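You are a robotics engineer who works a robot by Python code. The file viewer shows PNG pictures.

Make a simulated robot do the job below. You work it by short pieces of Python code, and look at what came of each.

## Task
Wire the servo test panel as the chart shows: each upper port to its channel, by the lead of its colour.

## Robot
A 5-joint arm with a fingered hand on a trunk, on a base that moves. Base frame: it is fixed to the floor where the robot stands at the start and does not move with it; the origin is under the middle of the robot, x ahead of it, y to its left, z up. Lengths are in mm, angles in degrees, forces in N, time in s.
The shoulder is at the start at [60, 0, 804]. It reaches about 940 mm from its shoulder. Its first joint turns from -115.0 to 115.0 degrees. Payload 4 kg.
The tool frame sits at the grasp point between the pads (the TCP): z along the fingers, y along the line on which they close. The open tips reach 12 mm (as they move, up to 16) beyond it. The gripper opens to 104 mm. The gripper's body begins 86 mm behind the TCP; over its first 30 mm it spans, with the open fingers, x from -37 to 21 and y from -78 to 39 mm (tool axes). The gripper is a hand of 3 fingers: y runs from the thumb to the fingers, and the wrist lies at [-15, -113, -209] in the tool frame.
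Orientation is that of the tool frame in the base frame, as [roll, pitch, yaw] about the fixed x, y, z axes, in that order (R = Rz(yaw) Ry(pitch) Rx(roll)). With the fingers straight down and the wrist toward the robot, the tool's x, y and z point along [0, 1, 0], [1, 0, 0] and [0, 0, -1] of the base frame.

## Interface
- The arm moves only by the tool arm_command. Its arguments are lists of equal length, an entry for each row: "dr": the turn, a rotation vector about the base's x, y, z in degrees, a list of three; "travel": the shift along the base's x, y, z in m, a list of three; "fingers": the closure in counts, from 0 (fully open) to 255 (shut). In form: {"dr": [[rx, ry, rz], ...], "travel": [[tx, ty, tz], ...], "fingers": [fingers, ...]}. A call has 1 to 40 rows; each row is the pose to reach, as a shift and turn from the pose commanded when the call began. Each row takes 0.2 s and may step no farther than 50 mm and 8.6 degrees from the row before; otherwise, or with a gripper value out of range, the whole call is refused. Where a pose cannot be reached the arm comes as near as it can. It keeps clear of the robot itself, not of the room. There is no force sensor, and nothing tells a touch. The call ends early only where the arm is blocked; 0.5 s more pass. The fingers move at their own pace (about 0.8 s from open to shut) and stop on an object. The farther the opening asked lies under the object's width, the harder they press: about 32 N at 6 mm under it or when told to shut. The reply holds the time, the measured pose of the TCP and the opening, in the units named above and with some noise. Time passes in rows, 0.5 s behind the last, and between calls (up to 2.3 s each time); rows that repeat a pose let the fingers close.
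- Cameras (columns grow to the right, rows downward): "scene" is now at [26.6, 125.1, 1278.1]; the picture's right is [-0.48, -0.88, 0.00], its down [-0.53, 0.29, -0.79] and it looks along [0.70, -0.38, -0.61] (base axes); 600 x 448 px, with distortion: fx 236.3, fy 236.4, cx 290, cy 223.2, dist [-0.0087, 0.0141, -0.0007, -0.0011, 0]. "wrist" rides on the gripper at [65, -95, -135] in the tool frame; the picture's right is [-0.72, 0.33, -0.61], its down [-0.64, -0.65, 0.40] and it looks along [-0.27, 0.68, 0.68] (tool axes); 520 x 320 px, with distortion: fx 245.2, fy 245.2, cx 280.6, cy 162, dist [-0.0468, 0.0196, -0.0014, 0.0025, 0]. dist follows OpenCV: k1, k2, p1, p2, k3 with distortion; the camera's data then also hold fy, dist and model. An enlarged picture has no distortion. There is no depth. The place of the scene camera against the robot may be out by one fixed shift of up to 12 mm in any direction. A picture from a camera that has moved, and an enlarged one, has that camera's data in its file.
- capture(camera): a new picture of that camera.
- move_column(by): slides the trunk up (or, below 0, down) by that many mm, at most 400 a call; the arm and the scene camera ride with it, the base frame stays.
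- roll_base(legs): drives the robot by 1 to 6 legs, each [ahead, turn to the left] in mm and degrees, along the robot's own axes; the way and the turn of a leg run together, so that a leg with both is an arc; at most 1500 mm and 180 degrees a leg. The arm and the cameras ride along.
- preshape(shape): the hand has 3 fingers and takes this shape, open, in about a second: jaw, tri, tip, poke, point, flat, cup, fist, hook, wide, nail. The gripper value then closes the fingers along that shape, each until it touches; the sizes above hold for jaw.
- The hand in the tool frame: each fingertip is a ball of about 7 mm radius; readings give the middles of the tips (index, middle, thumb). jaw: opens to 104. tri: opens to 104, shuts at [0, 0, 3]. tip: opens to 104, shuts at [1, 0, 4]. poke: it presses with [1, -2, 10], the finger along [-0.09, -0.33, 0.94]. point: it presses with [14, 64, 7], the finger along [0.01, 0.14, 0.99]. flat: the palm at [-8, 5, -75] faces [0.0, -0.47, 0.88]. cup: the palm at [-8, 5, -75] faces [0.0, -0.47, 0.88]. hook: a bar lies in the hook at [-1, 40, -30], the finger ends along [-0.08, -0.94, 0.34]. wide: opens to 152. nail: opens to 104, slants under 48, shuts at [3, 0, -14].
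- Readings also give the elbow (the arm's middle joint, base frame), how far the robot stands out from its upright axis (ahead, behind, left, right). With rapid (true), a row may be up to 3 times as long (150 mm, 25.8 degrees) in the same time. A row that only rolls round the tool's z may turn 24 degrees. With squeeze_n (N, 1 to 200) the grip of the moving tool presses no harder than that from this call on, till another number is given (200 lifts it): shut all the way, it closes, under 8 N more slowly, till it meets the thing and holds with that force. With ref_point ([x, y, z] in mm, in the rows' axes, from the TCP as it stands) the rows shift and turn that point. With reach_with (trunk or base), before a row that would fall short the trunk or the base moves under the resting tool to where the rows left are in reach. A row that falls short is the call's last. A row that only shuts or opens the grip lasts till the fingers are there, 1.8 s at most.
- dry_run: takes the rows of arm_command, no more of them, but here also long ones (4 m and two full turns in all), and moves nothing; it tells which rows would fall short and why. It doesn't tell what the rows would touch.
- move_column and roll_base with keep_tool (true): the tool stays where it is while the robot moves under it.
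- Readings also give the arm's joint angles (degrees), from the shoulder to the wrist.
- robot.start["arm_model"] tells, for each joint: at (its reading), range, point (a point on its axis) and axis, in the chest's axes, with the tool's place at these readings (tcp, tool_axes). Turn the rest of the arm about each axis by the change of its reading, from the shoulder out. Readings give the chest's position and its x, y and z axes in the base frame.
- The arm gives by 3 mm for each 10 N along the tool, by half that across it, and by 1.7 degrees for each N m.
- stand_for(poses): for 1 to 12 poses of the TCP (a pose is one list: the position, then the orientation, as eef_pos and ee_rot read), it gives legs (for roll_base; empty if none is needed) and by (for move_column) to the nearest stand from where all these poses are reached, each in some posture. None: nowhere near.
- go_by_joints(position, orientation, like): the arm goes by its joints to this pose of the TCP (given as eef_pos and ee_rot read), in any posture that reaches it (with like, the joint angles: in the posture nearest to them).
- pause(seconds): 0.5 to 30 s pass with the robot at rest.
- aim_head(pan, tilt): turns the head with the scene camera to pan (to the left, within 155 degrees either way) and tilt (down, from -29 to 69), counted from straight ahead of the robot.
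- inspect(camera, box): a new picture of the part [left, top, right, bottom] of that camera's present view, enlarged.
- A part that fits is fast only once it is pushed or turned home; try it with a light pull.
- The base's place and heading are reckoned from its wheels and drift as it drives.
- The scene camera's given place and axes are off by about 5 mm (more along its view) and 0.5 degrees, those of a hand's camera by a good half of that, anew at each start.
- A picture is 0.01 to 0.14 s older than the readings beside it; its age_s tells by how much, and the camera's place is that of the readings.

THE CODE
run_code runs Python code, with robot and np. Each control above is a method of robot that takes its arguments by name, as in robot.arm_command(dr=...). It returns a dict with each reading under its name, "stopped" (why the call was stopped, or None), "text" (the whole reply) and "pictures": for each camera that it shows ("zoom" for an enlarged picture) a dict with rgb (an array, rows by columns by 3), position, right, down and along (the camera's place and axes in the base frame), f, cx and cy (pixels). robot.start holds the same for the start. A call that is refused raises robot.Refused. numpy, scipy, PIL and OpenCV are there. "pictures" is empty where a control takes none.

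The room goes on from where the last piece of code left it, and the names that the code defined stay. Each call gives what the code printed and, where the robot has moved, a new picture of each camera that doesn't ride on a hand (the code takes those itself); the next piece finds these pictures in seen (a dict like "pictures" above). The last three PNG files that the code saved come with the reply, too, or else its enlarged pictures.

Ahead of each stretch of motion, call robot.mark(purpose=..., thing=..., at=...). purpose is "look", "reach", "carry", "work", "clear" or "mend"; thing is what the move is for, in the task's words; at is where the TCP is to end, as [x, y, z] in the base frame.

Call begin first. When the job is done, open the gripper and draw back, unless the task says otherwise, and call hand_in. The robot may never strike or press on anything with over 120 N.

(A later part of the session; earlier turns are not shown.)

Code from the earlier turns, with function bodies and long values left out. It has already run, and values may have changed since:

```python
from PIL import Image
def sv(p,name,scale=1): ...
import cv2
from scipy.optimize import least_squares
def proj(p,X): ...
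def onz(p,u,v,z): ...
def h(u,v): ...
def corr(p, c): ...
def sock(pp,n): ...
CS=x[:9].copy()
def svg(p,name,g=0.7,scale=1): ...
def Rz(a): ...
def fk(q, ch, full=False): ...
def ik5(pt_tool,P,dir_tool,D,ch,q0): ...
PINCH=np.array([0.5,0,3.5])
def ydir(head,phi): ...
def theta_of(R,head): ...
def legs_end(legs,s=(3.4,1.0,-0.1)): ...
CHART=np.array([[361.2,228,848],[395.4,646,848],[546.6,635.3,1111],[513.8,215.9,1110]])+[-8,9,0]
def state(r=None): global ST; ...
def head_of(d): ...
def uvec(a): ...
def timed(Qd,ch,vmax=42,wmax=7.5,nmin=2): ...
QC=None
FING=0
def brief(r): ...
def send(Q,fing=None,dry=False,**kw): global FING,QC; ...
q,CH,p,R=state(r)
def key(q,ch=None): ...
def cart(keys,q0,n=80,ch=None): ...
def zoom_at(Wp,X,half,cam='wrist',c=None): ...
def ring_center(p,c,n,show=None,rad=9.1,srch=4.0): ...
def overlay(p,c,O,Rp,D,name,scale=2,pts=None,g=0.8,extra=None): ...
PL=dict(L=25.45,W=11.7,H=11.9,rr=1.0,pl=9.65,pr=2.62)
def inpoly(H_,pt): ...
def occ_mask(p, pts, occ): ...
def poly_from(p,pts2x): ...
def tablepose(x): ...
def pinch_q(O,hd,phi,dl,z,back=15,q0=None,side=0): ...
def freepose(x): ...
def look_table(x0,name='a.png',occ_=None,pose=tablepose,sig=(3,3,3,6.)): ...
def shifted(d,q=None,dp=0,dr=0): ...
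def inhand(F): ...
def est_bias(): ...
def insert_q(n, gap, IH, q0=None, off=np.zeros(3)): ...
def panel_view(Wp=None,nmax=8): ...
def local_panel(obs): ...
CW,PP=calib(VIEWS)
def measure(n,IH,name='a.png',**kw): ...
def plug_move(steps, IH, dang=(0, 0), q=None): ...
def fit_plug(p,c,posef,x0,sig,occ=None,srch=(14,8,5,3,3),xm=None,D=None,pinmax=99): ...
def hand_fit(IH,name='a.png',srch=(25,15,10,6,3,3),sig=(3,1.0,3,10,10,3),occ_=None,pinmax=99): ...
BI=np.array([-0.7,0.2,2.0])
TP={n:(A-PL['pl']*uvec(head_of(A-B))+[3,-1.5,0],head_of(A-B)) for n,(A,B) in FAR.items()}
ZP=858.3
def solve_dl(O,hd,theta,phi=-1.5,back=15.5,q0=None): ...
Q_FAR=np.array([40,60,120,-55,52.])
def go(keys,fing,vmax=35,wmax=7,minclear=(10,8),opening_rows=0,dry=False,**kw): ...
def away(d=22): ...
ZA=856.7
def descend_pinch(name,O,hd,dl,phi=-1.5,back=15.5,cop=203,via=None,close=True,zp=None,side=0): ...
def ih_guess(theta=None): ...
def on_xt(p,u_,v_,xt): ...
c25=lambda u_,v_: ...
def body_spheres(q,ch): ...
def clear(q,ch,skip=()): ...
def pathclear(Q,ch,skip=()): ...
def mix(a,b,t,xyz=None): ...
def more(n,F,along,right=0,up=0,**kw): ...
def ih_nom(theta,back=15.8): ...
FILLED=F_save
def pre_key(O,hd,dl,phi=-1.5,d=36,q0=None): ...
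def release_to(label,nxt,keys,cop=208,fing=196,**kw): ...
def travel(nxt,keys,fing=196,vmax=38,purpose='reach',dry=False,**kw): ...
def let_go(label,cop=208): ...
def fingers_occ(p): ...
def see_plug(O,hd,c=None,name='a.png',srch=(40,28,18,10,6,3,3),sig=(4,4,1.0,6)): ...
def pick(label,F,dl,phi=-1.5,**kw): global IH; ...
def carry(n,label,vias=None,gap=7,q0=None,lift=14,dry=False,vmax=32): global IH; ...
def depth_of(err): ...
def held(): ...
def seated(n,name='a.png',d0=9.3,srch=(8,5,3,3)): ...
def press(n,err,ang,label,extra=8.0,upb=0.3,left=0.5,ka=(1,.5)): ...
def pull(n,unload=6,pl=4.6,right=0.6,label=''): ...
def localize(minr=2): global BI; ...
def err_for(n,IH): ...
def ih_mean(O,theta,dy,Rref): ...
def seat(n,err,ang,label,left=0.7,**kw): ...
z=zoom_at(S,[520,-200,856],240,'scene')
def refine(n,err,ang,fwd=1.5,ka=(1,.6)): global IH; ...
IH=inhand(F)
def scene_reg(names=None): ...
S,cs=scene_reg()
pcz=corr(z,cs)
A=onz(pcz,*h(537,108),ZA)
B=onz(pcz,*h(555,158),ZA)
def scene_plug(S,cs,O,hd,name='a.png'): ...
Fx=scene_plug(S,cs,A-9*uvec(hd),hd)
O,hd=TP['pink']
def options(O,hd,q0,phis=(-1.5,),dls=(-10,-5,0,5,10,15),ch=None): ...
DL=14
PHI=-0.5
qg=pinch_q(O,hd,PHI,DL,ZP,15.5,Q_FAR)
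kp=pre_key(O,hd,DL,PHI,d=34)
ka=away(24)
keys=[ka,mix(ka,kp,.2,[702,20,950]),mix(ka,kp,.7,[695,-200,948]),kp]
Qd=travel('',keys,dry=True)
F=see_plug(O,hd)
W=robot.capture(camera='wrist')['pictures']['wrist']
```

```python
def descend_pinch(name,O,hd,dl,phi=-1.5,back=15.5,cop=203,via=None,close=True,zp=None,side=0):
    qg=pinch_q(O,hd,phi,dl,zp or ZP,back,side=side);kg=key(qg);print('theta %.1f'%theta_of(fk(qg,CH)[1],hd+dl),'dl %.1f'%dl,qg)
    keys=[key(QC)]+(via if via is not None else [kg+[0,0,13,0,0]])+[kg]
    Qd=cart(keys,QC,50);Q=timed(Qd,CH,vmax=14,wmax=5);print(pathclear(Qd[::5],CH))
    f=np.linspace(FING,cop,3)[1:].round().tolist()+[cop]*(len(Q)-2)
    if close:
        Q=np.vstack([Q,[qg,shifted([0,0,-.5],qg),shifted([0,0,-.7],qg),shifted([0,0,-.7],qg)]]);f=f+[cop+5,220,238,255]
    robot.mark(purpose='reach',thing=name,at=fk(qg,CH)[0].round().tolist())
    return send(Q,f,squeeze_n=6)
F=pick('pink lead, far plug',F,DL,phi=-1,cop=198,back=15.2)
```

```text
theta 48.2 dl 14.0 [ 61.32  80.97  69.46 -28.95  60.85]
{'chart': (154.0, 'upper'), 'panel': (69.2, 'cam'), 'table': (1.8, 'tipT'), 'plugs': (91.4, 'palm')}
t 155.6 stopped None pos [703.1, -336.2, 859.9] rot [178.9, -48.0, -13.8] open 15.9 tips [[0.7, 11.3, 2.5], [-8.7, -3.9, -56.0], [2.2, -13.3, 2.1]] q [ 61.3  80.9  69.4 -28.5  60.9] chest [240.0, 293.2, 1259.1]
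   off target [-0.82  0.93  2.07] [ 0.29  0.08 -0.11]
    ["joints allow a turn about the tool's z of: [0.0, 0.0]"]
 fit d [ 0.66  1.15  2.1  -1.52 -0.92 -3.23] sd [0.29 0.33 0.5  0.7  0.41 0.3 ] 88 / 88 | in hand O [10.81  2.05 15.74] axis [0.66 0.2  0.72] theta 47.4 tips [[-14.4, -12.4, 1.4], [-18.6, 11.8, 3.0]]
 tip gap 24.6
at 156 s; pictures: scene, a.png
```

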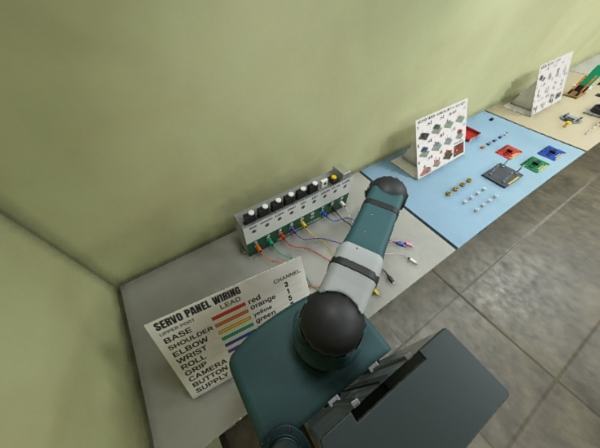

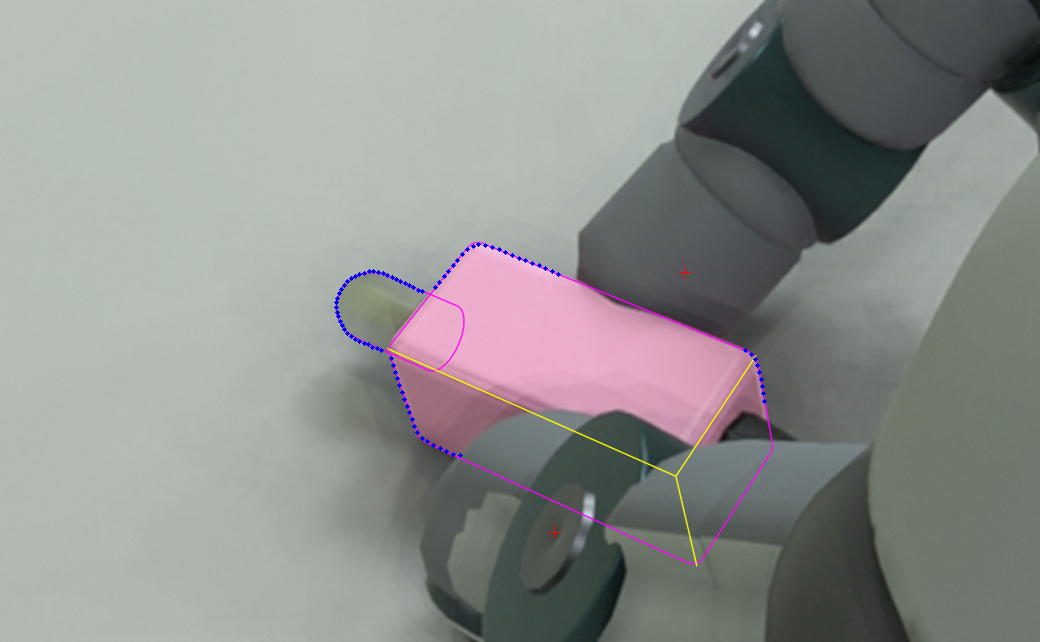

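```python
IHp=ih_mean((10.6,1.0,16.5),47.4,0.08,IH[1])
qs=insert_q('L5',9,IHp,q0=np.array([42,56,120,-45,60.]));print(qs,clear(qs,CH),clear(insert_q('L5',-9.5,IHp,q0=qs),CH))
k0=key(QC);ks=key(qs)
keys=[k0+[0,0,14,0,0],mix(k0,ks,.25,[698,-260,935]),mix(k0,ks,.7,[702,-110,955]),mix(ks,ks,1,ks[:3]+[0,-4,38])]
robot.mark(purpose='carry',thing='pink lead, far plug to channel 6',at=fk(qs,CH)[0].round().tolist())
r=go(keys,255,vmax=34,opening_rows=1,squeeze_n=15)
F=hand_fit(IH,srch=(35,25,15,10,6,3,3),sig=(3,2,2,6,8,8));IH=inhand(F)
S=robot.capture(camera='scene')['pictures']['scene']
z=zoom_at(S,[520,-200,856],240,'scene');svg(z,'s.png',0.75,1.5)
```

```text
[ 41.4   62.21 126.04 -67.34  58.64] {'chart': (88.2, 'fore'), 'panel': (27.0, 'tipI'), 'table': (41.7, 'tipT'), 'plugs': (25.9, 'ipT')} {'chart': (95.1, 'fore'), 'panel': (8.5, 'tipI'), 'table': (42.2, 'tipT'), 'plugs': (20.4, 'midI')}
14 rows {'chart': (90.9, 'fore'), 'panel': (27.7, 'tipI'), 'table': (-1.9, 'tipT'), 'plugs': (36.6, 'tipI')}
t 159.2 stopped None pos [708.0, -7.3, 940.4] rot [176.2, -47.0, 9.0] open 10.5 tips [[0.7, 9.8, 4.1], [-7.8, -1.9, -59.0], [1.1, -12.3, 2.2]] q [ 41.8  55.  130.  -64.   58.6] chest [240.2, 292.8, 1259.1]
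   off target [-0.18  0.55  0.61] [ 0.11  0.13 -0.03]
    ["joints allow a turn about the tool's z of: [0.0, 0.0]"]
 fit d [ 0.34  0.1  -0.66  1.7  -0.48  7.52] sd [0.33 0.32 0.54 0.94 0.5  0.4 ] 84 / 93 | in hand O [10.84  0.08 16.56] axis [0.68 0.07 0.73] theta 46.9 tips [[-15.3, -10.8, 1.3], [-18.0, 11.2, 2.5]]
at 159 s; pictures: scene, a.png, s.png
```

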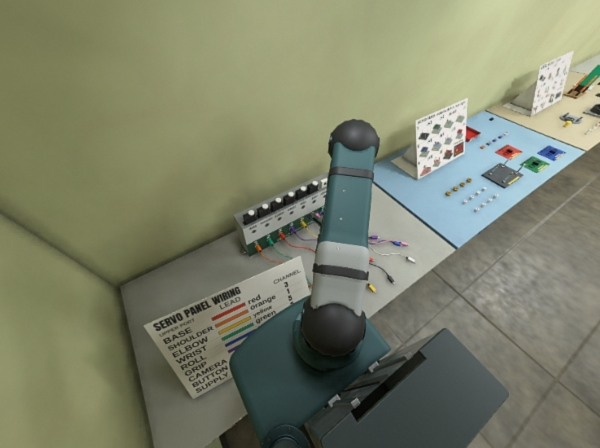

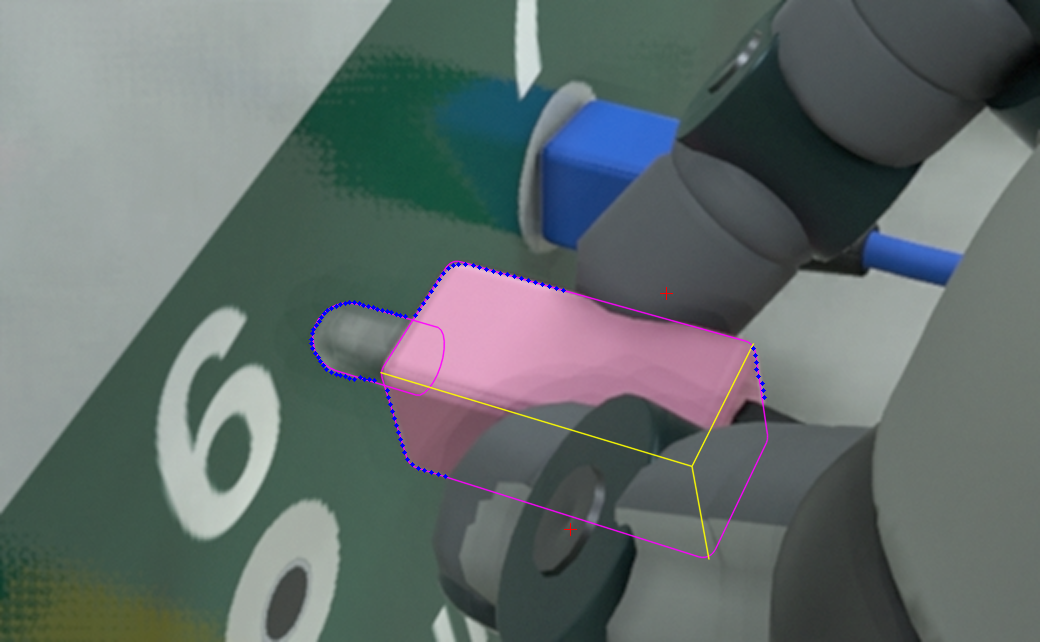

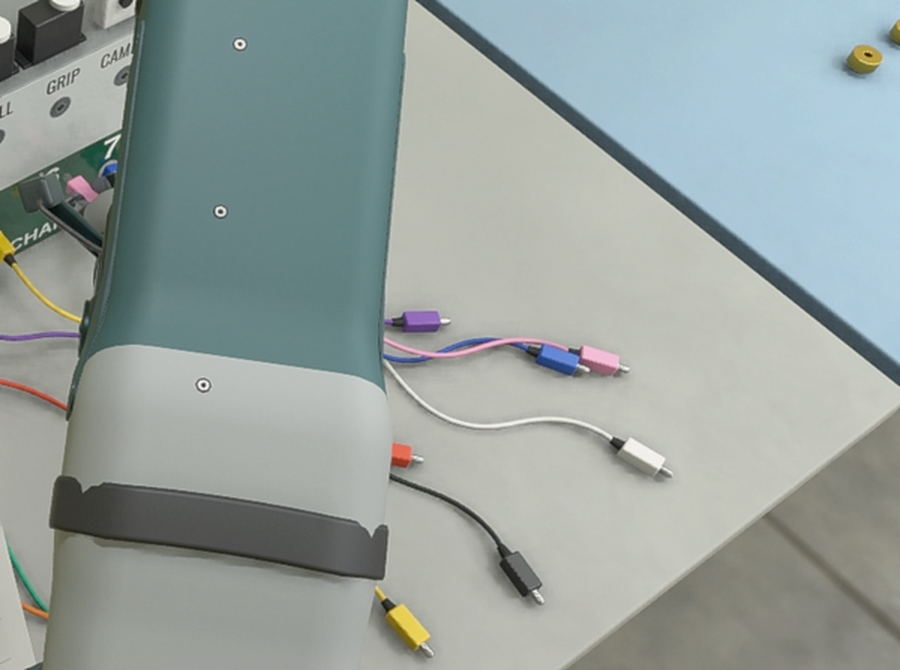

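```python
c=localize()
qs=insert_q('L5',7,IH);print(qs,clear(qs,CH))
r=go([key(qs)],255,vmax=20)
F,err,ang=measure('L5',IH,srch=(14,8,5,3,3),sig=(3,1,1,4,3,4));IH=inhand(F)
```

```text
localize ['U4', 'U5', 'U6', 'L5', 'U7', 'U8'] [ 0.23 -0.97 -0.25  0.04 -0.04 -0.04] BI [-0.99  0.23  0.81]
[ 41.29  61.13 125.74 -64.4   59.79] {'chart': (91.5, 'fore'), 'panel': (24.1, 'tipI'), 'table': (43.0, 'tipT'), 'plugs': (25.6, 'midI')}
4 rows {'chart': (89.2, 'fore'), 'panel': (24.2, 'tipI'), 'table': (43.5, 'tipT'), 'plugs': (25.9, 'midI')}
t 160.6 stopped None pos [711.2, -4.1, 903.7] rot [178.2, -47.0, 7.5] open 10.5 tips [[0.7, 9.8, 4.1], [-7.8, -1.9, -59.0], [1.1, -12.3, 2.2]] q [ 41.3  61.3 125.7 -64.7  59.6] chest [240.1, 292.9, 1259.1]
   off target [0.01 0.82 0.95] [-0.29 -0.23  0.07]
    ["joints allow a turn about the tool's z of: [0.0, 0.0]"]
 fit d [ 0.44 -0.68 -0.87  0.59  0.01  1.11] sd [0.2  0.29 0.4  1.09 0.45 0.36] 84 / 88 | in hand O [10.48  0.48 17.45] axis [0.68 0.05 0.73] theta 46.9 tips [[-15.9, -10.1, 2.3], [-18.2, 11.9, 3.3]]
 rings ['U4', 'U5', 'U6', 'L5', 'U7', 'U8'] shift [ 0.45  0.3   0.97 -0.03 -0.04 -0.03] 
 TIP along -5.38 right 0.73 up -0.87 | axis right -1.2 up 0.2
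at 161 s; pictures: scene, a.png
```

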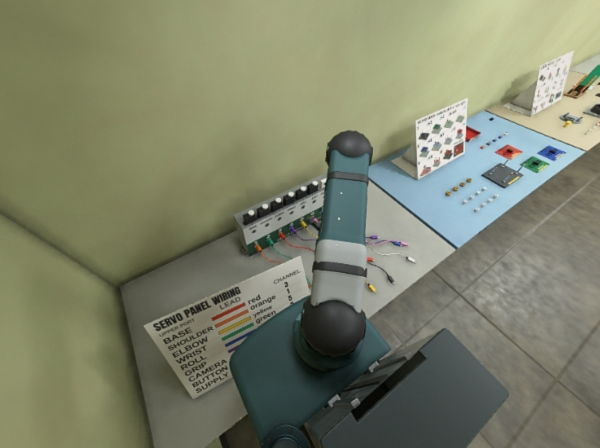

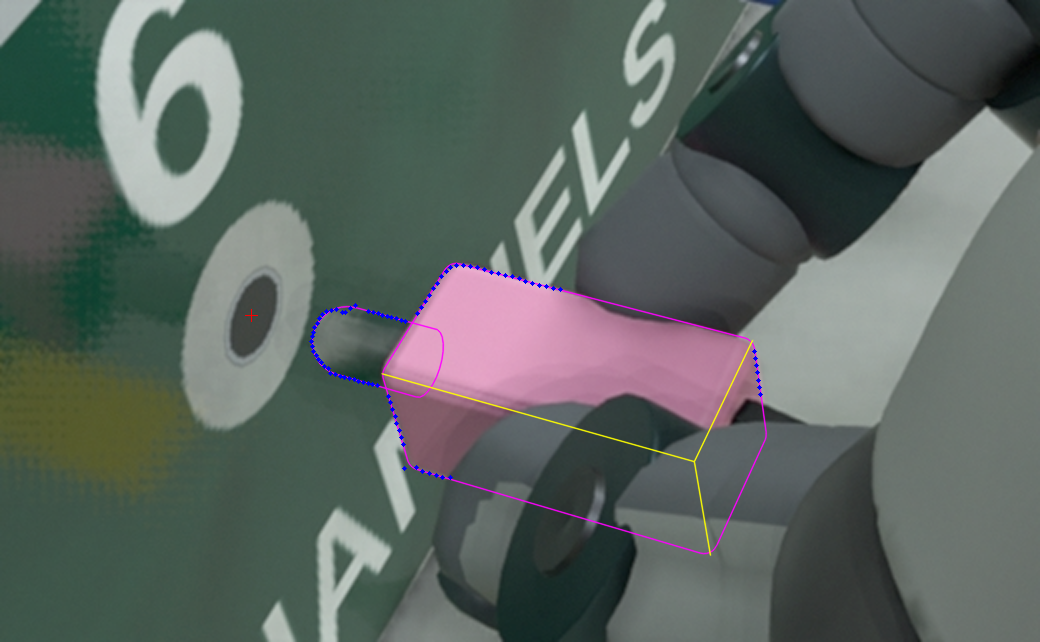

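```python
err=err+np.array([-.2,-.3,.4])
F=seat('L5',err,ang,'pink plug into channel 6',left=0.6)
```

```text
t 162.7 stopped None pos [727.4, -2.3, 905.5] rot [-171.4, -46.6, -2.0] open 11.8 tips [[1.1, 10.4, 2.3], [-7.8, -1.9, -59.0], [0.5, -10.7, 1.7]] q [ 39.8  58.7 123.3 -54.7  65.7] chest [238.5, 290.9, 1260.0]
   off target [-6.7   0.49  2.02] [ 0.37  0.18 -0.33]
    ["joints allow a turn about the tool's z of: [0.0, 0.0]"]
 SEATED L5 depth 9.27 [-0.08  0.29 -2.72  0.83 -0.16] 53 / 54 axis right 0.1 up -0.8 cam bias [-3.8   0.46  1.68]
t 163.3 stopped None pos [726.9, -2.6, 904.7] rot [-172.8, -46.7, -0.7] open 9.7 tips [[1.1, 10.4, 2.3], [-7.8, -1.9, -59.0], [0.8, -11.9, 3.0]] q [ 40.1  59.  123.7 -56.2  64.8] chest [239.7, 292.1, 1259.6]
   off target [-1.24  1.53  1.2 ] [ 0.33  0.12 -0.05]
    ["joints allow a turn about the tool's z of: [0.0, 0.0]"]
t 164.1 stopped None pos [724.3, -4.6, 904.2] rot [-174.1, -46.8, 0.2] open 11.3 tips [[1.1, 10.2, 3.7], [-8.6, -2.8, -56.5], [2.3, -12.8, 3.1]] q [ 40.4  59.5 124.  -57.7  64.2] chest [240.2, 292.1, 1259.6]
   off target [ 0.75 -0.35  0.69] [ 0.04  0.04 -0.1 ]
    ["joints allow a turn about the tool's z of: [0.0, 0.0]"]
 SEATED L5 depth 9.07 [-0.07  0.25  0.54 -0.44  0.35] 58 / 61 axis right -0.3 up 0.5 cam bias [ 0.32 -0.78  0.93]
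at 164 s; pictures: scene, b.png, a.png
```

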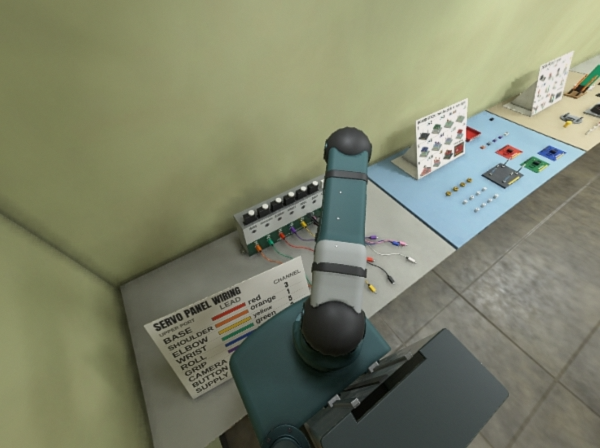

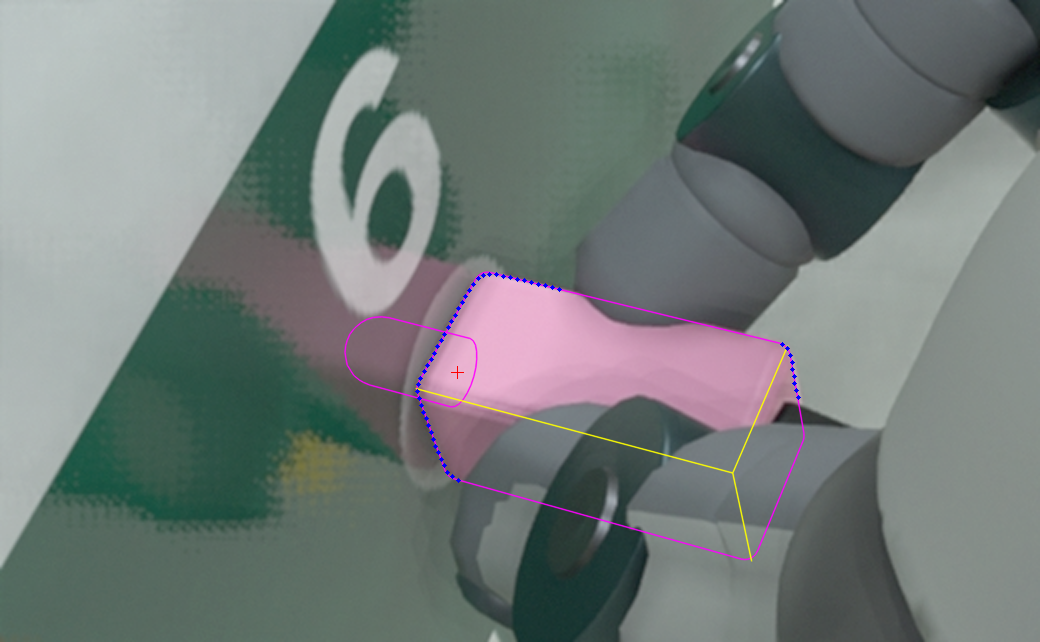

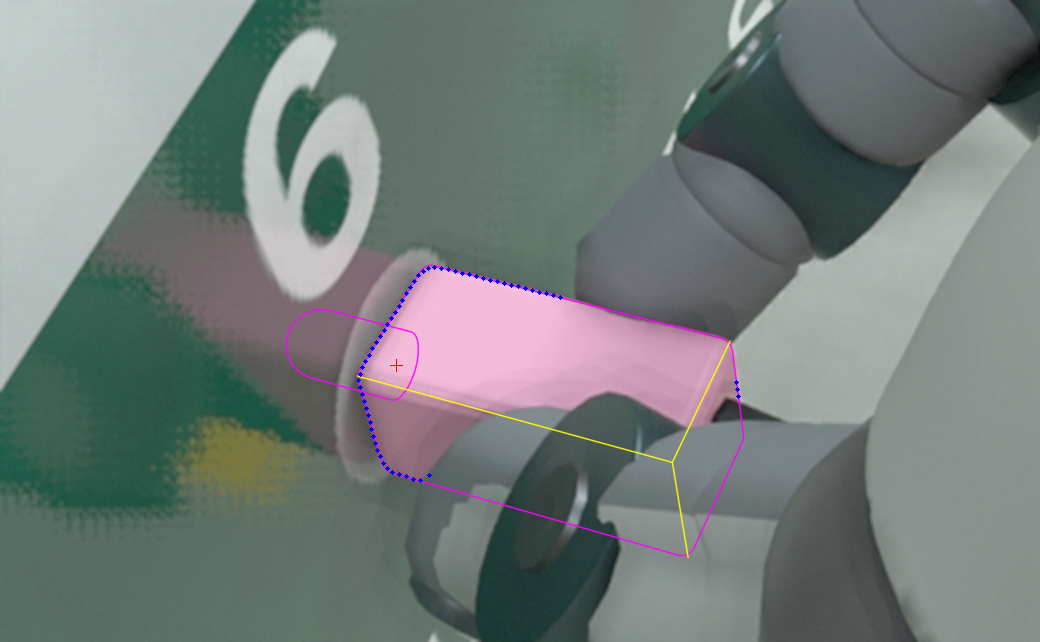

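```python
FILLED.add('L5');let_go('pink plug in channel 6')
ka=away(24);kt=np.array([620,40,1060,165,10.])
keys=[ka,mix(ka,kt,.25,[690,-5,960]),kt]
Qd=travel('',keys,dry=True);print(Qd[-1])
r=travel('loose ends of the leads (raise the hand)',keys,purpose='clear')
S,cs=scene_reg(['U0','U1','U2','U3','U4','U5','U6','U7','U8'])
W=robot.capture(camera='wrist')['pictures']['wrist'];svg(W,'w.png',0.8,2)
z=zoom_at(S,[480,-120,856],240,'scene');svg(z,'s.png',0.75,2)
```

```text
t 165.4 stopped None pos [722.2, -3.6, 904.0] rot [-174.1, -46.8, 0.1] open 20.6 tips [[1.0, 15.7, 4.1], [-9.1, -4.4, -49.7], [1.3, -17.4, 2.4]] q [ 40.5  59.4 124.2 -57.7  64.3] chest [239.7, 292.1, 1259.6]
   off target [-1.35  0.65  0.49] [ 0.04  0.04 -0.2 ]
    ["joints allow a turn about the tool's z of: [0.0, 0.0]"]
12 rows {'chart': (93.9, 'fore'), 'panel': (12.1, 'tipI'), 'table': (43.9, 'tipI'), 'plugs': (-4.8, 'tipT')} later (28.0, 'tipT')
[ 42.46  18.72 126.27  20.01  10.  ]
12 rows {'chart': (93.9, 'fore'), 'panel': (12.1, 'tipI'), 'table': (43.9, 'tipI'), 'plugs': (-4.8, 'tipT')} later (28.0, 'tipT')
t 168.3 stopped None pos [618.8, 39.6, 1064.0] rot [-157.7, -2.6, 38.9] open 24.9 tips [[-0.2, 19.7, 3.7], [-9.0, -4.2, -46.9], [0.1, -19.8, 3.5]] q [ 42.5  18.7 126.3  20.1   9.9] chest [239.7, 292.2, 1259.6]
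   off target [-1.53  1.03  0.79] [ 0.08  0.03 -0.02]
    ["joints allow a turn about the tool's z of: [0.0, 0.0]"]
 scene reg ['U0', 'U1', 'U2', 'U3', 'U4', 'U5', 'U6'] [ 1.67 -1.44  1.85  0.03  0.02  0.11]
at 168 s; pictures: scene, w.png, s.png
```

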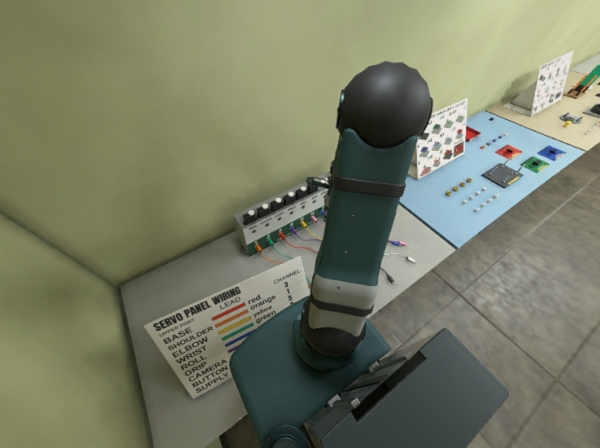

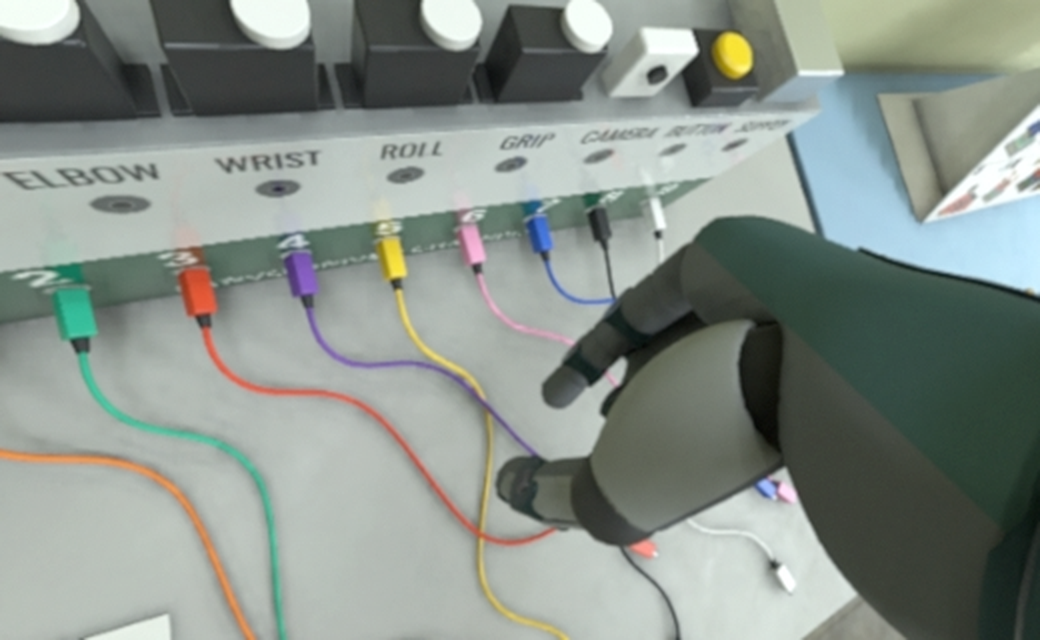

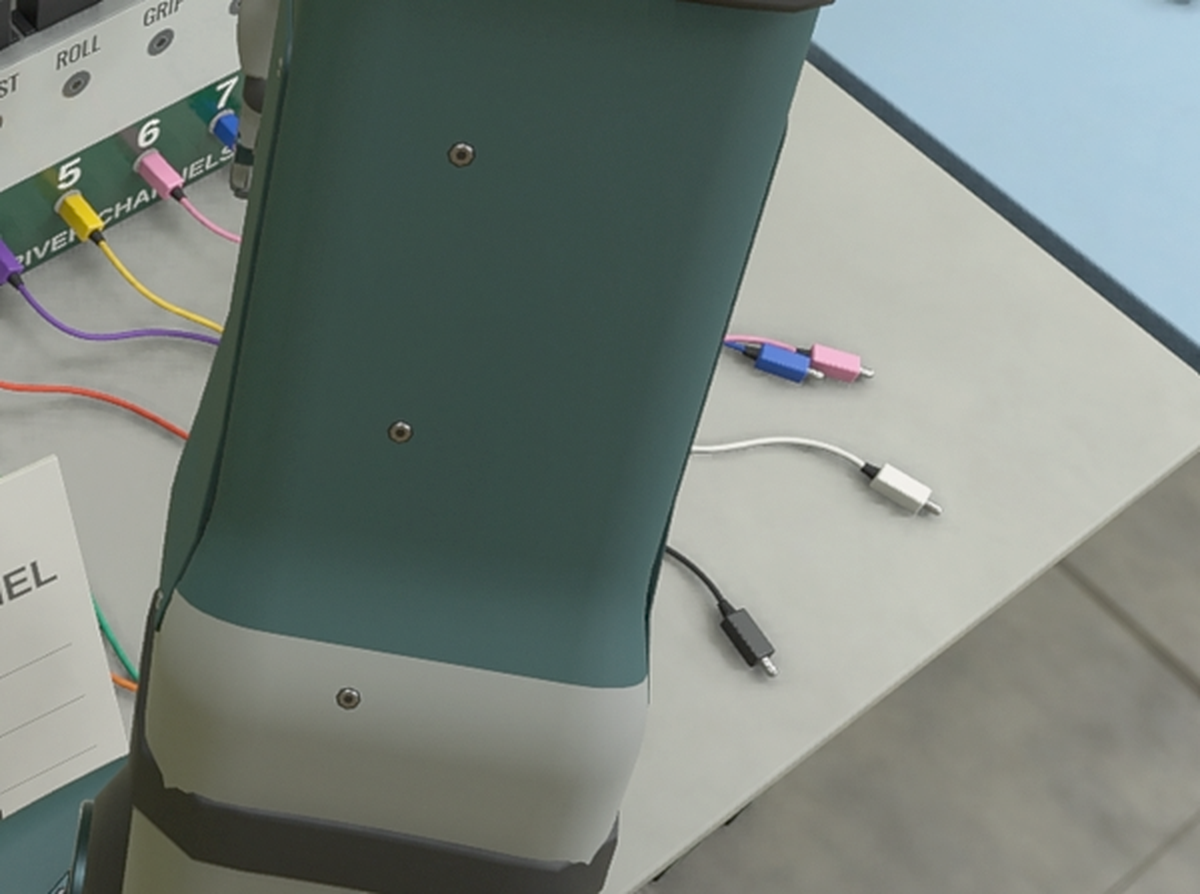

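```python
zold=zoom_at(S,[520,-200,856],240,'scene');pz=corr(zold,cs);pn=corr(z,cs)
c15=lambda u_,v_:((u_+.5)/1.5-.5,(v_+.5)/1.5-.5)
NP={}
for n,p_,t,b_ in [('purple',pz,c15(450,320),c15(392,322)),('red',pz,h(566,611),h(482,597)),('yellow',pz,c15(433,655),c15(384,597)),
                  ('pink',pn,h(873,373),h(797,351)),('blue',pn,h(823,375),h(745,351)),('white',pn,h(941,511),h(864,467)),('black',pn,h(774,673),h(722,600))]:
    A=onz(p_,*t,ZA);B=onz(p_,*b_,ZA);hd=head_of(A-B);NP[n]=(A-9.5*uvec(hd),hd);print(n,NP[n],np.linalg.norm(A-B))
NP['green']=(np.array([345,65,ZA]),-175.);NP['orange']=(np.array([385,45,ZA]),-160.)
Q_NEAR=np.array([10,70,90,70,-120.])
def near_solve(O,hd,ch,dl=0,phi=-1.5):
    P=np.array([O[0],O[1],ZP])-15.5*uvec(hd);sh=np.array(ch[:2])+60*uvec(ch[3])[:2]
    q0=Q_NEAR.copy();q0[0]=-(head_of(P[:2]+[150,-30]-sh)-ch[3])
    q,e=ik5(PINCH,P,[0,1,0],ydir(hd+dl,phi),ch,q0)
    return q,(theta_of(fk(q,ch)[1],hd+dl) if e<.1 else None)
for ch_ in ([240,293,1260,1],[150,200,1260,0],[150,100,1260,0],[120,0,1260,0],[60,-100,1260,0],[20,-180,1260,0],[20,-250,1260,0]):
    print(ch_)
    for n,(O,hd) in NP.items():
        o=[]
        for dl in (-8,0,7,14):
            q_,t=near_solve(O,hd,ch_,dl);o.append('  - ' if t is None else '%4.0f'%t)
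        print('   ',n.ljust(7),*o,q_.round())
```

```text
purple (array([ 535.49, -203.47,  856.7 ]), np.float64(-118.59960526985866)) 42.61476029832739
red (array([ 462.75, -108.83,  856.7 ]), np.float64(-132.07956440954425)) 41.94496387207432
yellow (array([361.15, -23.61, 856.7 ]), np.float64(179.77905256106067)) 44.08846791894416
pink (array([ 446.85, -280.34,  856.7 ]), np.float64(-141.85044772841425)) 40.98379960235437
blue (array([ 460.39, -255.57,  856.7 ]), np.float64(-143.03512414420126)) 42.3813992899638
white (array([ 369.64, -246.81,  856.7 ]), np.float64(-159.96732840640504)) 42.02114087336996
black (array([ 350.99, -108.38,  856.7 ]), np.float64(170.97195787238488)) 42.34134830052344
[240, 293, 1260, 1]
    purple    -    -    -    -  [  56.   90.   32.   97. -172.]
    red       -    -    -    -  [  57.   68.   81.   70. -172.]
    yellow    24   15    9   -  [  73.   60.  104.   55. -172.]
    pink      -    -    -    -  [  69.   99.   12.  103. -172.]
    blue      -    -    -    -  [  67.   99.   12.  105. -172.]
    white     -    -    -    -  [  76.   91.   30.   98. -172.]
    black     28   19   12    6 [  79.   67.   84.   68. -171.]
    green     22   13    6   -  [  69.   56.  121.   41. -172.]
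    orange    13    5   -    -  [  59.   57.  117.   45. -172.]
[150, 200, 1260, 0]
    purple    -    -    -    -  [  42.   82.   50.   87. -172.]
    red       -    -    -    -  [  41.   66.   88.   65. -172.]
    yellow    85   51   37   27 [  46.   64.  104.   58. -141.]
    pink      -    -    -    -  [  56.   87.   38.   94. -172.]
    blue      -    -    -    -  [  54.   83.   47.   89. -172.]
    white     10   -    -    -  [  64.   75.   65.   79. -172.]
    black     67   45   33   24 [  58.   67.   90.   67. -145.]
    green     -    -    58   42 [  30.   67.  109.   58. -125.]
    orange    63   42   31   22 [  30.   60.  114.   49. -147.]
[150, 100, 1260, 0]
    purple    -    -    -    -  [  33.   70.   76.   73. -172.]
    red       15    7   -    -  [  30.   60.  103.   55. -172.]
    yellow    -    -    -    69 [  25.   84.   87.   83. -104.]
    pink       5   -    -    -  [  50.   71.   74.   74. -172.]
    blue       9   -    -    -  [  47.   70.   78.   72. -172.]
    white     16    8   -    -  [  58.   64.   91.   63. -172.]
    black     -    -    57   41 [  45.   70.   98.   67. -126.]
    green     -    -    -    -  [ 11. 103.  73. 104. -85.]
    orange    -    -    -    83 [  3.  92.  79.  94. -95.]
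[120, 0, 1260, 0]
    purple    10   -    -    -  [  22.   67.   85.   67. -172.]
    red       39   27   19   12 [  13.   60.  105.   54. -162.]
    yellow    -    -    -    -  [ 10. 104.  64. 111. -86.]
    pink      17    9   -    -  [  39.   65.   90.   64. -172.]
    blue      22   14    7   -  [  36.   64.   91.   63. -172.]
    white     33   23   15    8 [  46.   60.  105.   54. -167.]
    black     -    -    -    -  [ 26. 104.  61. 113. -86.]
    green     -    -    -    -  [ -5. 105.  65. 112. -86.]
    orange    -    -    -    -  [-11. 105.  58. 115. -87.]
[60, -100, 1260, 0]
    purple    26   17   10   -  [   9.   69.   78.   71. -172.]
    red       -    62   44   32 [  -7.   72.   83.   74. -135.]
    yellow    -    -    -    -  [ -8. 103.  53. 115. -89.]
    pink      39   27   19   12 [  23.   66.   89.   65. -161.]
    blue      49   35   25   17 [  18.   68.   86.   68. -153.]
    white     -    64   45   33 [  21.   68.   95.   66. -134.]
    black     -    -    -    -  [  9. 104.  56. 115. -89.]
    green    -55   -    -    -  [ -46.   88.  143. -115.  -77.]
    orange    -    -    -    -  [-25. 102.  45. 115. -91.]
[20, -180, 1260, 0]
    purple    41   29   21   14 [  -2.   76.   64.   80. -159.]
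    red       -    -    -    52 [ -18.   93.   44.  105. -116.]
    yellow   -61   -    -    -  [ -38.   88.  137. -115.  -81.]
    pink      -    49   36   26 [   8.   72.   78.   75. -142.]
    blue      -    -    44   33 [   4.   77.   69.   83. -134.]
    white     -    -    -    75 [   4.   97.   53.  110. -100.]
    black     -    -    -    -  [ -27.   88.  143. -115.  -80.]
    green    -44  -62   -    -  [ -49.   88.  131. -115.  -81.]
    orange    -    -    -    -  [-33. 103.  28. 115. -90.]
[20, -250, 1260, 0]
    purple    -    -    31   22 [ -12.   81.   55.   88. -147.]
    red       -    -    -    -  [ -26.  102.   26.  115. -110.]
    yellow   -42  -58   -    -  [ -45.   88.  131. -115.  -81.]
    pink      -    -    58   42 [  -3.   80.   66.   88. -125.]
    blue      -    -    -    51 [  -6.   90.   49.  102. -117.]
    white     -    -    -    -  [ -5. 101.  48. 115. -95.]
    black    -46   -    -    -  [ -35.   87.  140. -115.  -77.]
    green    -35  -47  -63   -  [ -54.   89.  122. -115.  -84.]
    orange    -    -    -    -  [ -52.   91.  119. -115.  -88.]
at 168 s; pictures: 694_zoom.png
```

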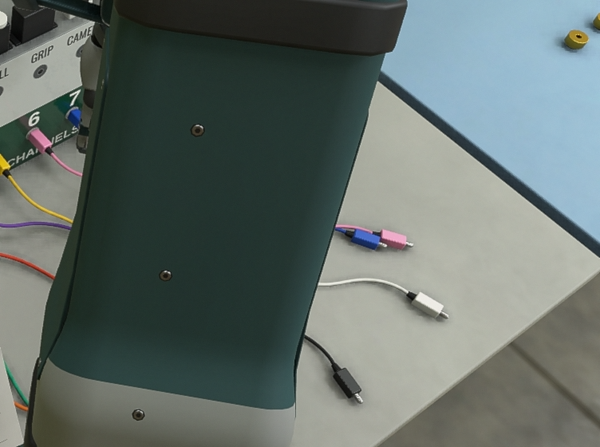

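```python
CHA=list(CH);F_save=set(FILLED)
def upper_q(n,gap,IH_,ch):
    u=uvec(PP[3]);tip=IH_[0]+PL['pl']*IH_[1][:,0];sh=np.array(ch[:2])+60*uvec(ch[3])[:2]
    hh=head_of(sock(PP,n)[:2]-[60,0]-sh)
    return ik5(tip,sock(PP,n)-gap*u,IH_[1][:,0],u,ch,np.array([ch[3]-hh,45,100,5,100+hh*1.1]))
for ch_,names in (([40,-135,1260,5],[('pink',7),('purple',5),('blue',4),('white',6),('red',0)]),([150,225,1260,0],[('black',8),('yellow',2),('orange',1),('green',3)])):
    print(ch_)
    for n,i in names:
        O,hd=NP[n];o=[]
        for dl in (-8,-4,0,7,14):
            q_,t=near_solve(O,hd,ch_,dl);o.append('  - ' if t is None else '%4.0f'%t)
        print(' ',n.ljust(7),*o)
        for th in (32,45):
            FILLED={f'U{i+1}'} if i<8 else {'L0'}
            q_,e=upper_q(f'U{i}',-9.5,ih_nom(th,17),ch_);q2,e2=upper_q(f'U{i}',12,ih_nom(th,17),ch_);c_=clear(q_,ch_)
            print('      th',th,q_.round(),round(e,2),'nb',c_['plugs'],c_['panel'],'chart',clear(q2,ch_)['chart'])
FILLED=F_save
legs=[[-232,80],[-292,0],[0,-76]];print(legs_end(legs,(CH[0],CH[1],CH[3])))
```

```text
[40, -135, 1260, 5]
  pink      49   41   34   25   17
      th 32 [  6.  46.  98.  11. 107.] 0.0 nb (-1.3, 'pip') (9.4, 'tipI') chart (346.1, 'fore')
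      th 45 [  6.  45. 106.  -5. 117.] 0.0 nb (0.4, 'prox') (9.5, 'tipI') chart (329.9, 'fore')
  purple    31   26   21   14    8
      th 32 [ -4.  46.  97.  11. 118.] 0.0 nb (-3.5, 'prox') (9.4, 'tipI') chart (253.5, 'wrist')
      th 45 [ -5.  46. 105.  -6. 130.] 0.0 nb (1.1, 'prox') (9.5, 'tipI') chart (242.4, 'wrist')
  blue      -    52   43   32   23
      th 32 [ -9.  47.  95.  11. 124.] 0.0 nb (-5.9, 'prox') (9.4, 'tipI') chart (208.1, 'wrist')
      th 45 [-10.  47. 103.  -5. 136.] 0.0 nb (2.8, 'prox') (9.5, 'tipI') chart (197.0, 'wrist')
  white     -    -    -    62   44
      th 32 [  1.  46.  98.  11. 113.] 0.0 nb (-2.2, 'pip') (9.4, 'tipI') chart (299.8, 'wrist')
      th 45 [  1.  45. 106.  -5. 124.] 0.0 nb (0.2, 'prox') (9.5, 'tipI') chart (287.5, 'wrist')
  red       -    -    -    53   39
      th 32 [-27.  58.  77.  16. 144.] 0.0 nb (-4.4, 'prox') (9.4, 'tipI') chart (63.8, 'wrist')
      th 45 [-28.  57.  86.  -4. 159.] 0.0 nb (13.9, 'prox') (9.5, 'tipI') chart (33.0, 'wrist')
[150, 225, 1260, 0]
  black     59   49   41   30   21
      th 32 [40. 48. 95.  2. 63.] 0.0 nb (424.3, 'ipT') (9.4, 'tipI') chart (261.4, 'upper')
      th 45 [ 40.  49. 104. -23.  66.] 0.0 nb (406.4, 'palm') (9.5, 'tipI') chart (251.3, 'fore')
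  yellow    65   52   43   32   23
      th 32 [ 11.  34. 123.  -3.  96.] 0.0 nb (1.2, 'pip') (9.4, 'tipI') chart (94.2, 'wrist')
      th 45 [ 11.  36. 129. -20. 106.] 0.0 nb (1.6, 'pip') (9.5, 'tipI') chart (58.9, 'wrist')
  orange    49   41   34   24   16
      th 32 [  5.  34. 124.  -3. 103.] 0.0 nb (-0.6, 'pip') (9.4, 'tipI') chart (70.5, 'wrist')
      th 45 [  4.  35. 130. -20. 113.] 0.0 nb (0.9, 'pip') (9.5, 'tipI') chart (33.8, 'wrist')
  green     -    83   62   44   32
      th 32 [ 17.  35. 120.  -2.  89.] 0.0 nb (3.2, 'pip') (9.4, 'tipI') chart (125.7, 'wrist')
      th 45 [ 17.  37. 127. -20.  98.] 0.0 nb (3.4, 'pip') (9.5, 'tipI') chart (89.2, 'fore')
(np.float64(33.71539267140682), np.float64(-136.94065337448083), np.float64(5.054334211697864))
at 168 s; pictures: none, as the robot has not moved
```

```python
kt=np.array([545,70,1205,185,-55.])
Qd=travel('',[kt],dry=True);print(Qd[-1],Qd.min(0),Qd.max(0))
legs=[[-228,80],[-300,0],[0,-76]];print(legs_end(legs,(CH[0],CH[1],CH[3])))
# clearance of the arm while the base drives
s0=(CH[0],CH[1],CH[3]);out={}
for i,(L,a_) in enumerate(legs):
    for t in np.linspace(0,1,12):
        x_,y_,t_=legs_end(legs[:i]+[[L*t,a_*t]],s0)
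        for k_,v_ in clear(Qd[-1],[x_,y_,CH[2],t_]).items():
            if k_ not in out or v_[0]<out[k_][0]: out[k_]=v_
print(out);assert out['chart'][0]>50 and out['panel'][0]>50
r=travel('pink lead, near plug (hand up for the drive)',[kt])
robot.mark(purpose='reach',thing='pink lead, near plug (step to the right)',at=[360,-340,1205])
r=robot.roll_base(legs=legs);brief(r);print(r['robot x, y, heading'])
r=robot.aim_head(pan=-22,tilt=52);q,CH,p,R=state(r);QC=None;print(CH,q)
S=robot.capture(camera='scene')['pictures']['scene'];sv(S,'s.png',2)
```

```text
12 rows {'chart': (173.6, 'tipI'), 'panel': (87.3, 'mcp'), 'table': (198.6, 'tipI'), 'plugs': (167.0, 'tipI')} later (192.2, 'tipI')
[ 39.62   4.49 117.22  63.3  -55.  ] [ 39.62   4.49 117.22  20.01 -55.  ] [ 42.46  18.72 126.27  63.3   10.  ]
(np.float64(35.24863924641311), np.float64(-142.42450764727442), np.float64(5.054334211697864))
{'chart': (80.8, 'tipI'), 'panel': (189.8, 'mcp'), 'table': (340.6, 'tipI'), 'plugs': (321.5, 'pip')}
12 rows {'chart': (173.6, 'tipI'), 'panel': (87.3, 'mcp'), 'table': (198.6, 'tipI'), 'plugs': (167.0, 'tipI')} later (192.2, 'tipI')
t 171.0 stopped None pos [546.7, 71.2, 1207.8] rot [-140.2, -4.0, 106.4] open 24.9 tips [[-0.2, 19.7, 3.7], [-9.0, -4.2, -46.9], [-0.2, -20.7, 2.3]] q [ 39.6   4.4 117.3  63.2 -55.1] chest [239.8, 292.1, 1259.6]
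   off target [-0.65  1.23  0.16] [-0.07 -0.09  0.07]
    ["joints allow a turn about the tool's z of: [0.0, 0.0]"]
t 179.8 stopped None pos [363.3, -344.7, 1208.1] rot [-140.2, -4.0, 110.6] open 24.9 tips [[-0.2, 19.7, 3.7], [-9.0, -4.2, -46.9], [0.0, -19.8, 3.1]] q [ 39.6   4.4 117.2  63.2 -55. ] chest [39.8, -147.6, 1258.8]
[34.4, -150.1, 5.0]
[39.6, -147.8, 1258.8, np.float64(5.220882927303405)] [ 39.6   4.4 117.2  63.2 -55. ]
at 181 s; pictures: scene, s.png
```

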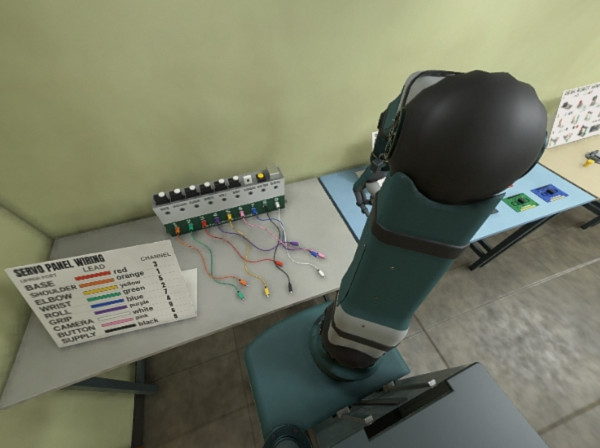

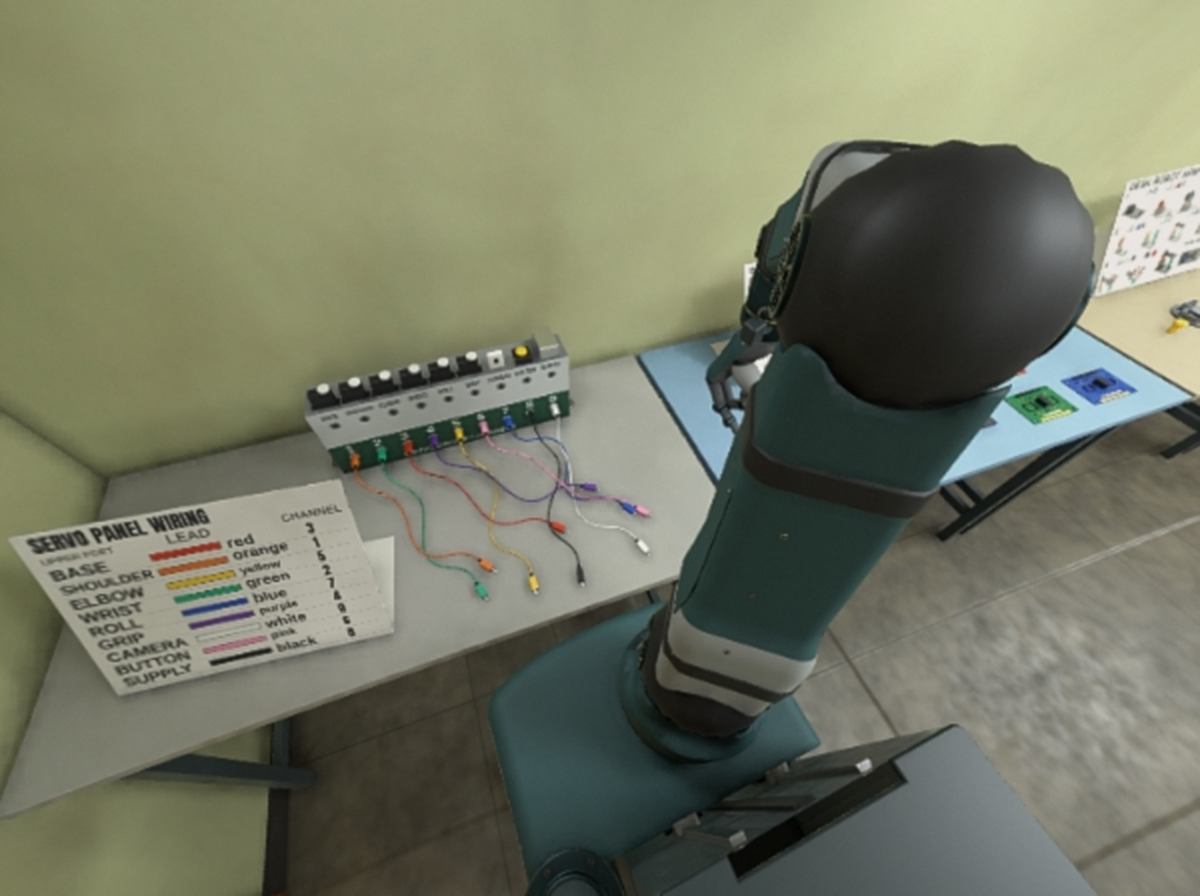

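```python
CS=cs.copy()
def rereg(S,guess=None):
    global PP,CHART
    old=PP.copy()
    if guess is not None: PP=PP+guess
    for it in range(2):
        obs=[]
        for n in [a_+str(i) for a_ in 'UL' for i in range(9)]:
            if n in FILLED: continue
            z=zoom_at(S,sock(PP,n),20,'scene',c=CS)
            rc=ring_center(z,CS,n,srch=5.5) if z is not None else None
            if rc is not None: obs.append((z,n,*rc[0]))
        def f(x):
            pp=np.r_[x[0],x[1],old[2],x[2],old[4:]]
            return np.concatenate([proj(corr(p,CS),sock(pp,n))[0]-(u_,v_) for p,n,u_,v_ in obs])
        s=least_squares(f,PP[[0,1,3]],loss='soft_l1');PP=np.r_[s.x[0],s.x[1],old[2],s.x[2],old[4:]]
        print([o[1] for o in obs],PP-old,np.abs(s.fun).max())
    CHART=(CHART-old[:3])@Rz(PP[3]-old[3]).T+PP[:3]
    return old
z=zoom_at(S,[560,20,880],290,'scene');pc=corr(z,CS)
im=cv2.resize((255*(z['rgb']/255.)**0.8).astype(np.uint8),None,fx=2,fy=2,interpolation=cv2.INTER_CUBIC)
for i in range(9): cv2.drawMarker(im,tuple((proj(pc,sock(PP,f'U{i}'))[0]*2+.5).astype(int)),(255,0,0),cv2.MARKER_CROSS,10)
Image.fromarray(im).save('s.png')
z2=zoom_at(S,[520,-210,856],130,'scene');svg(z2,'b.png',0.8,2)
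```

```text
at 181 s; pictures: s.png, b.png
```

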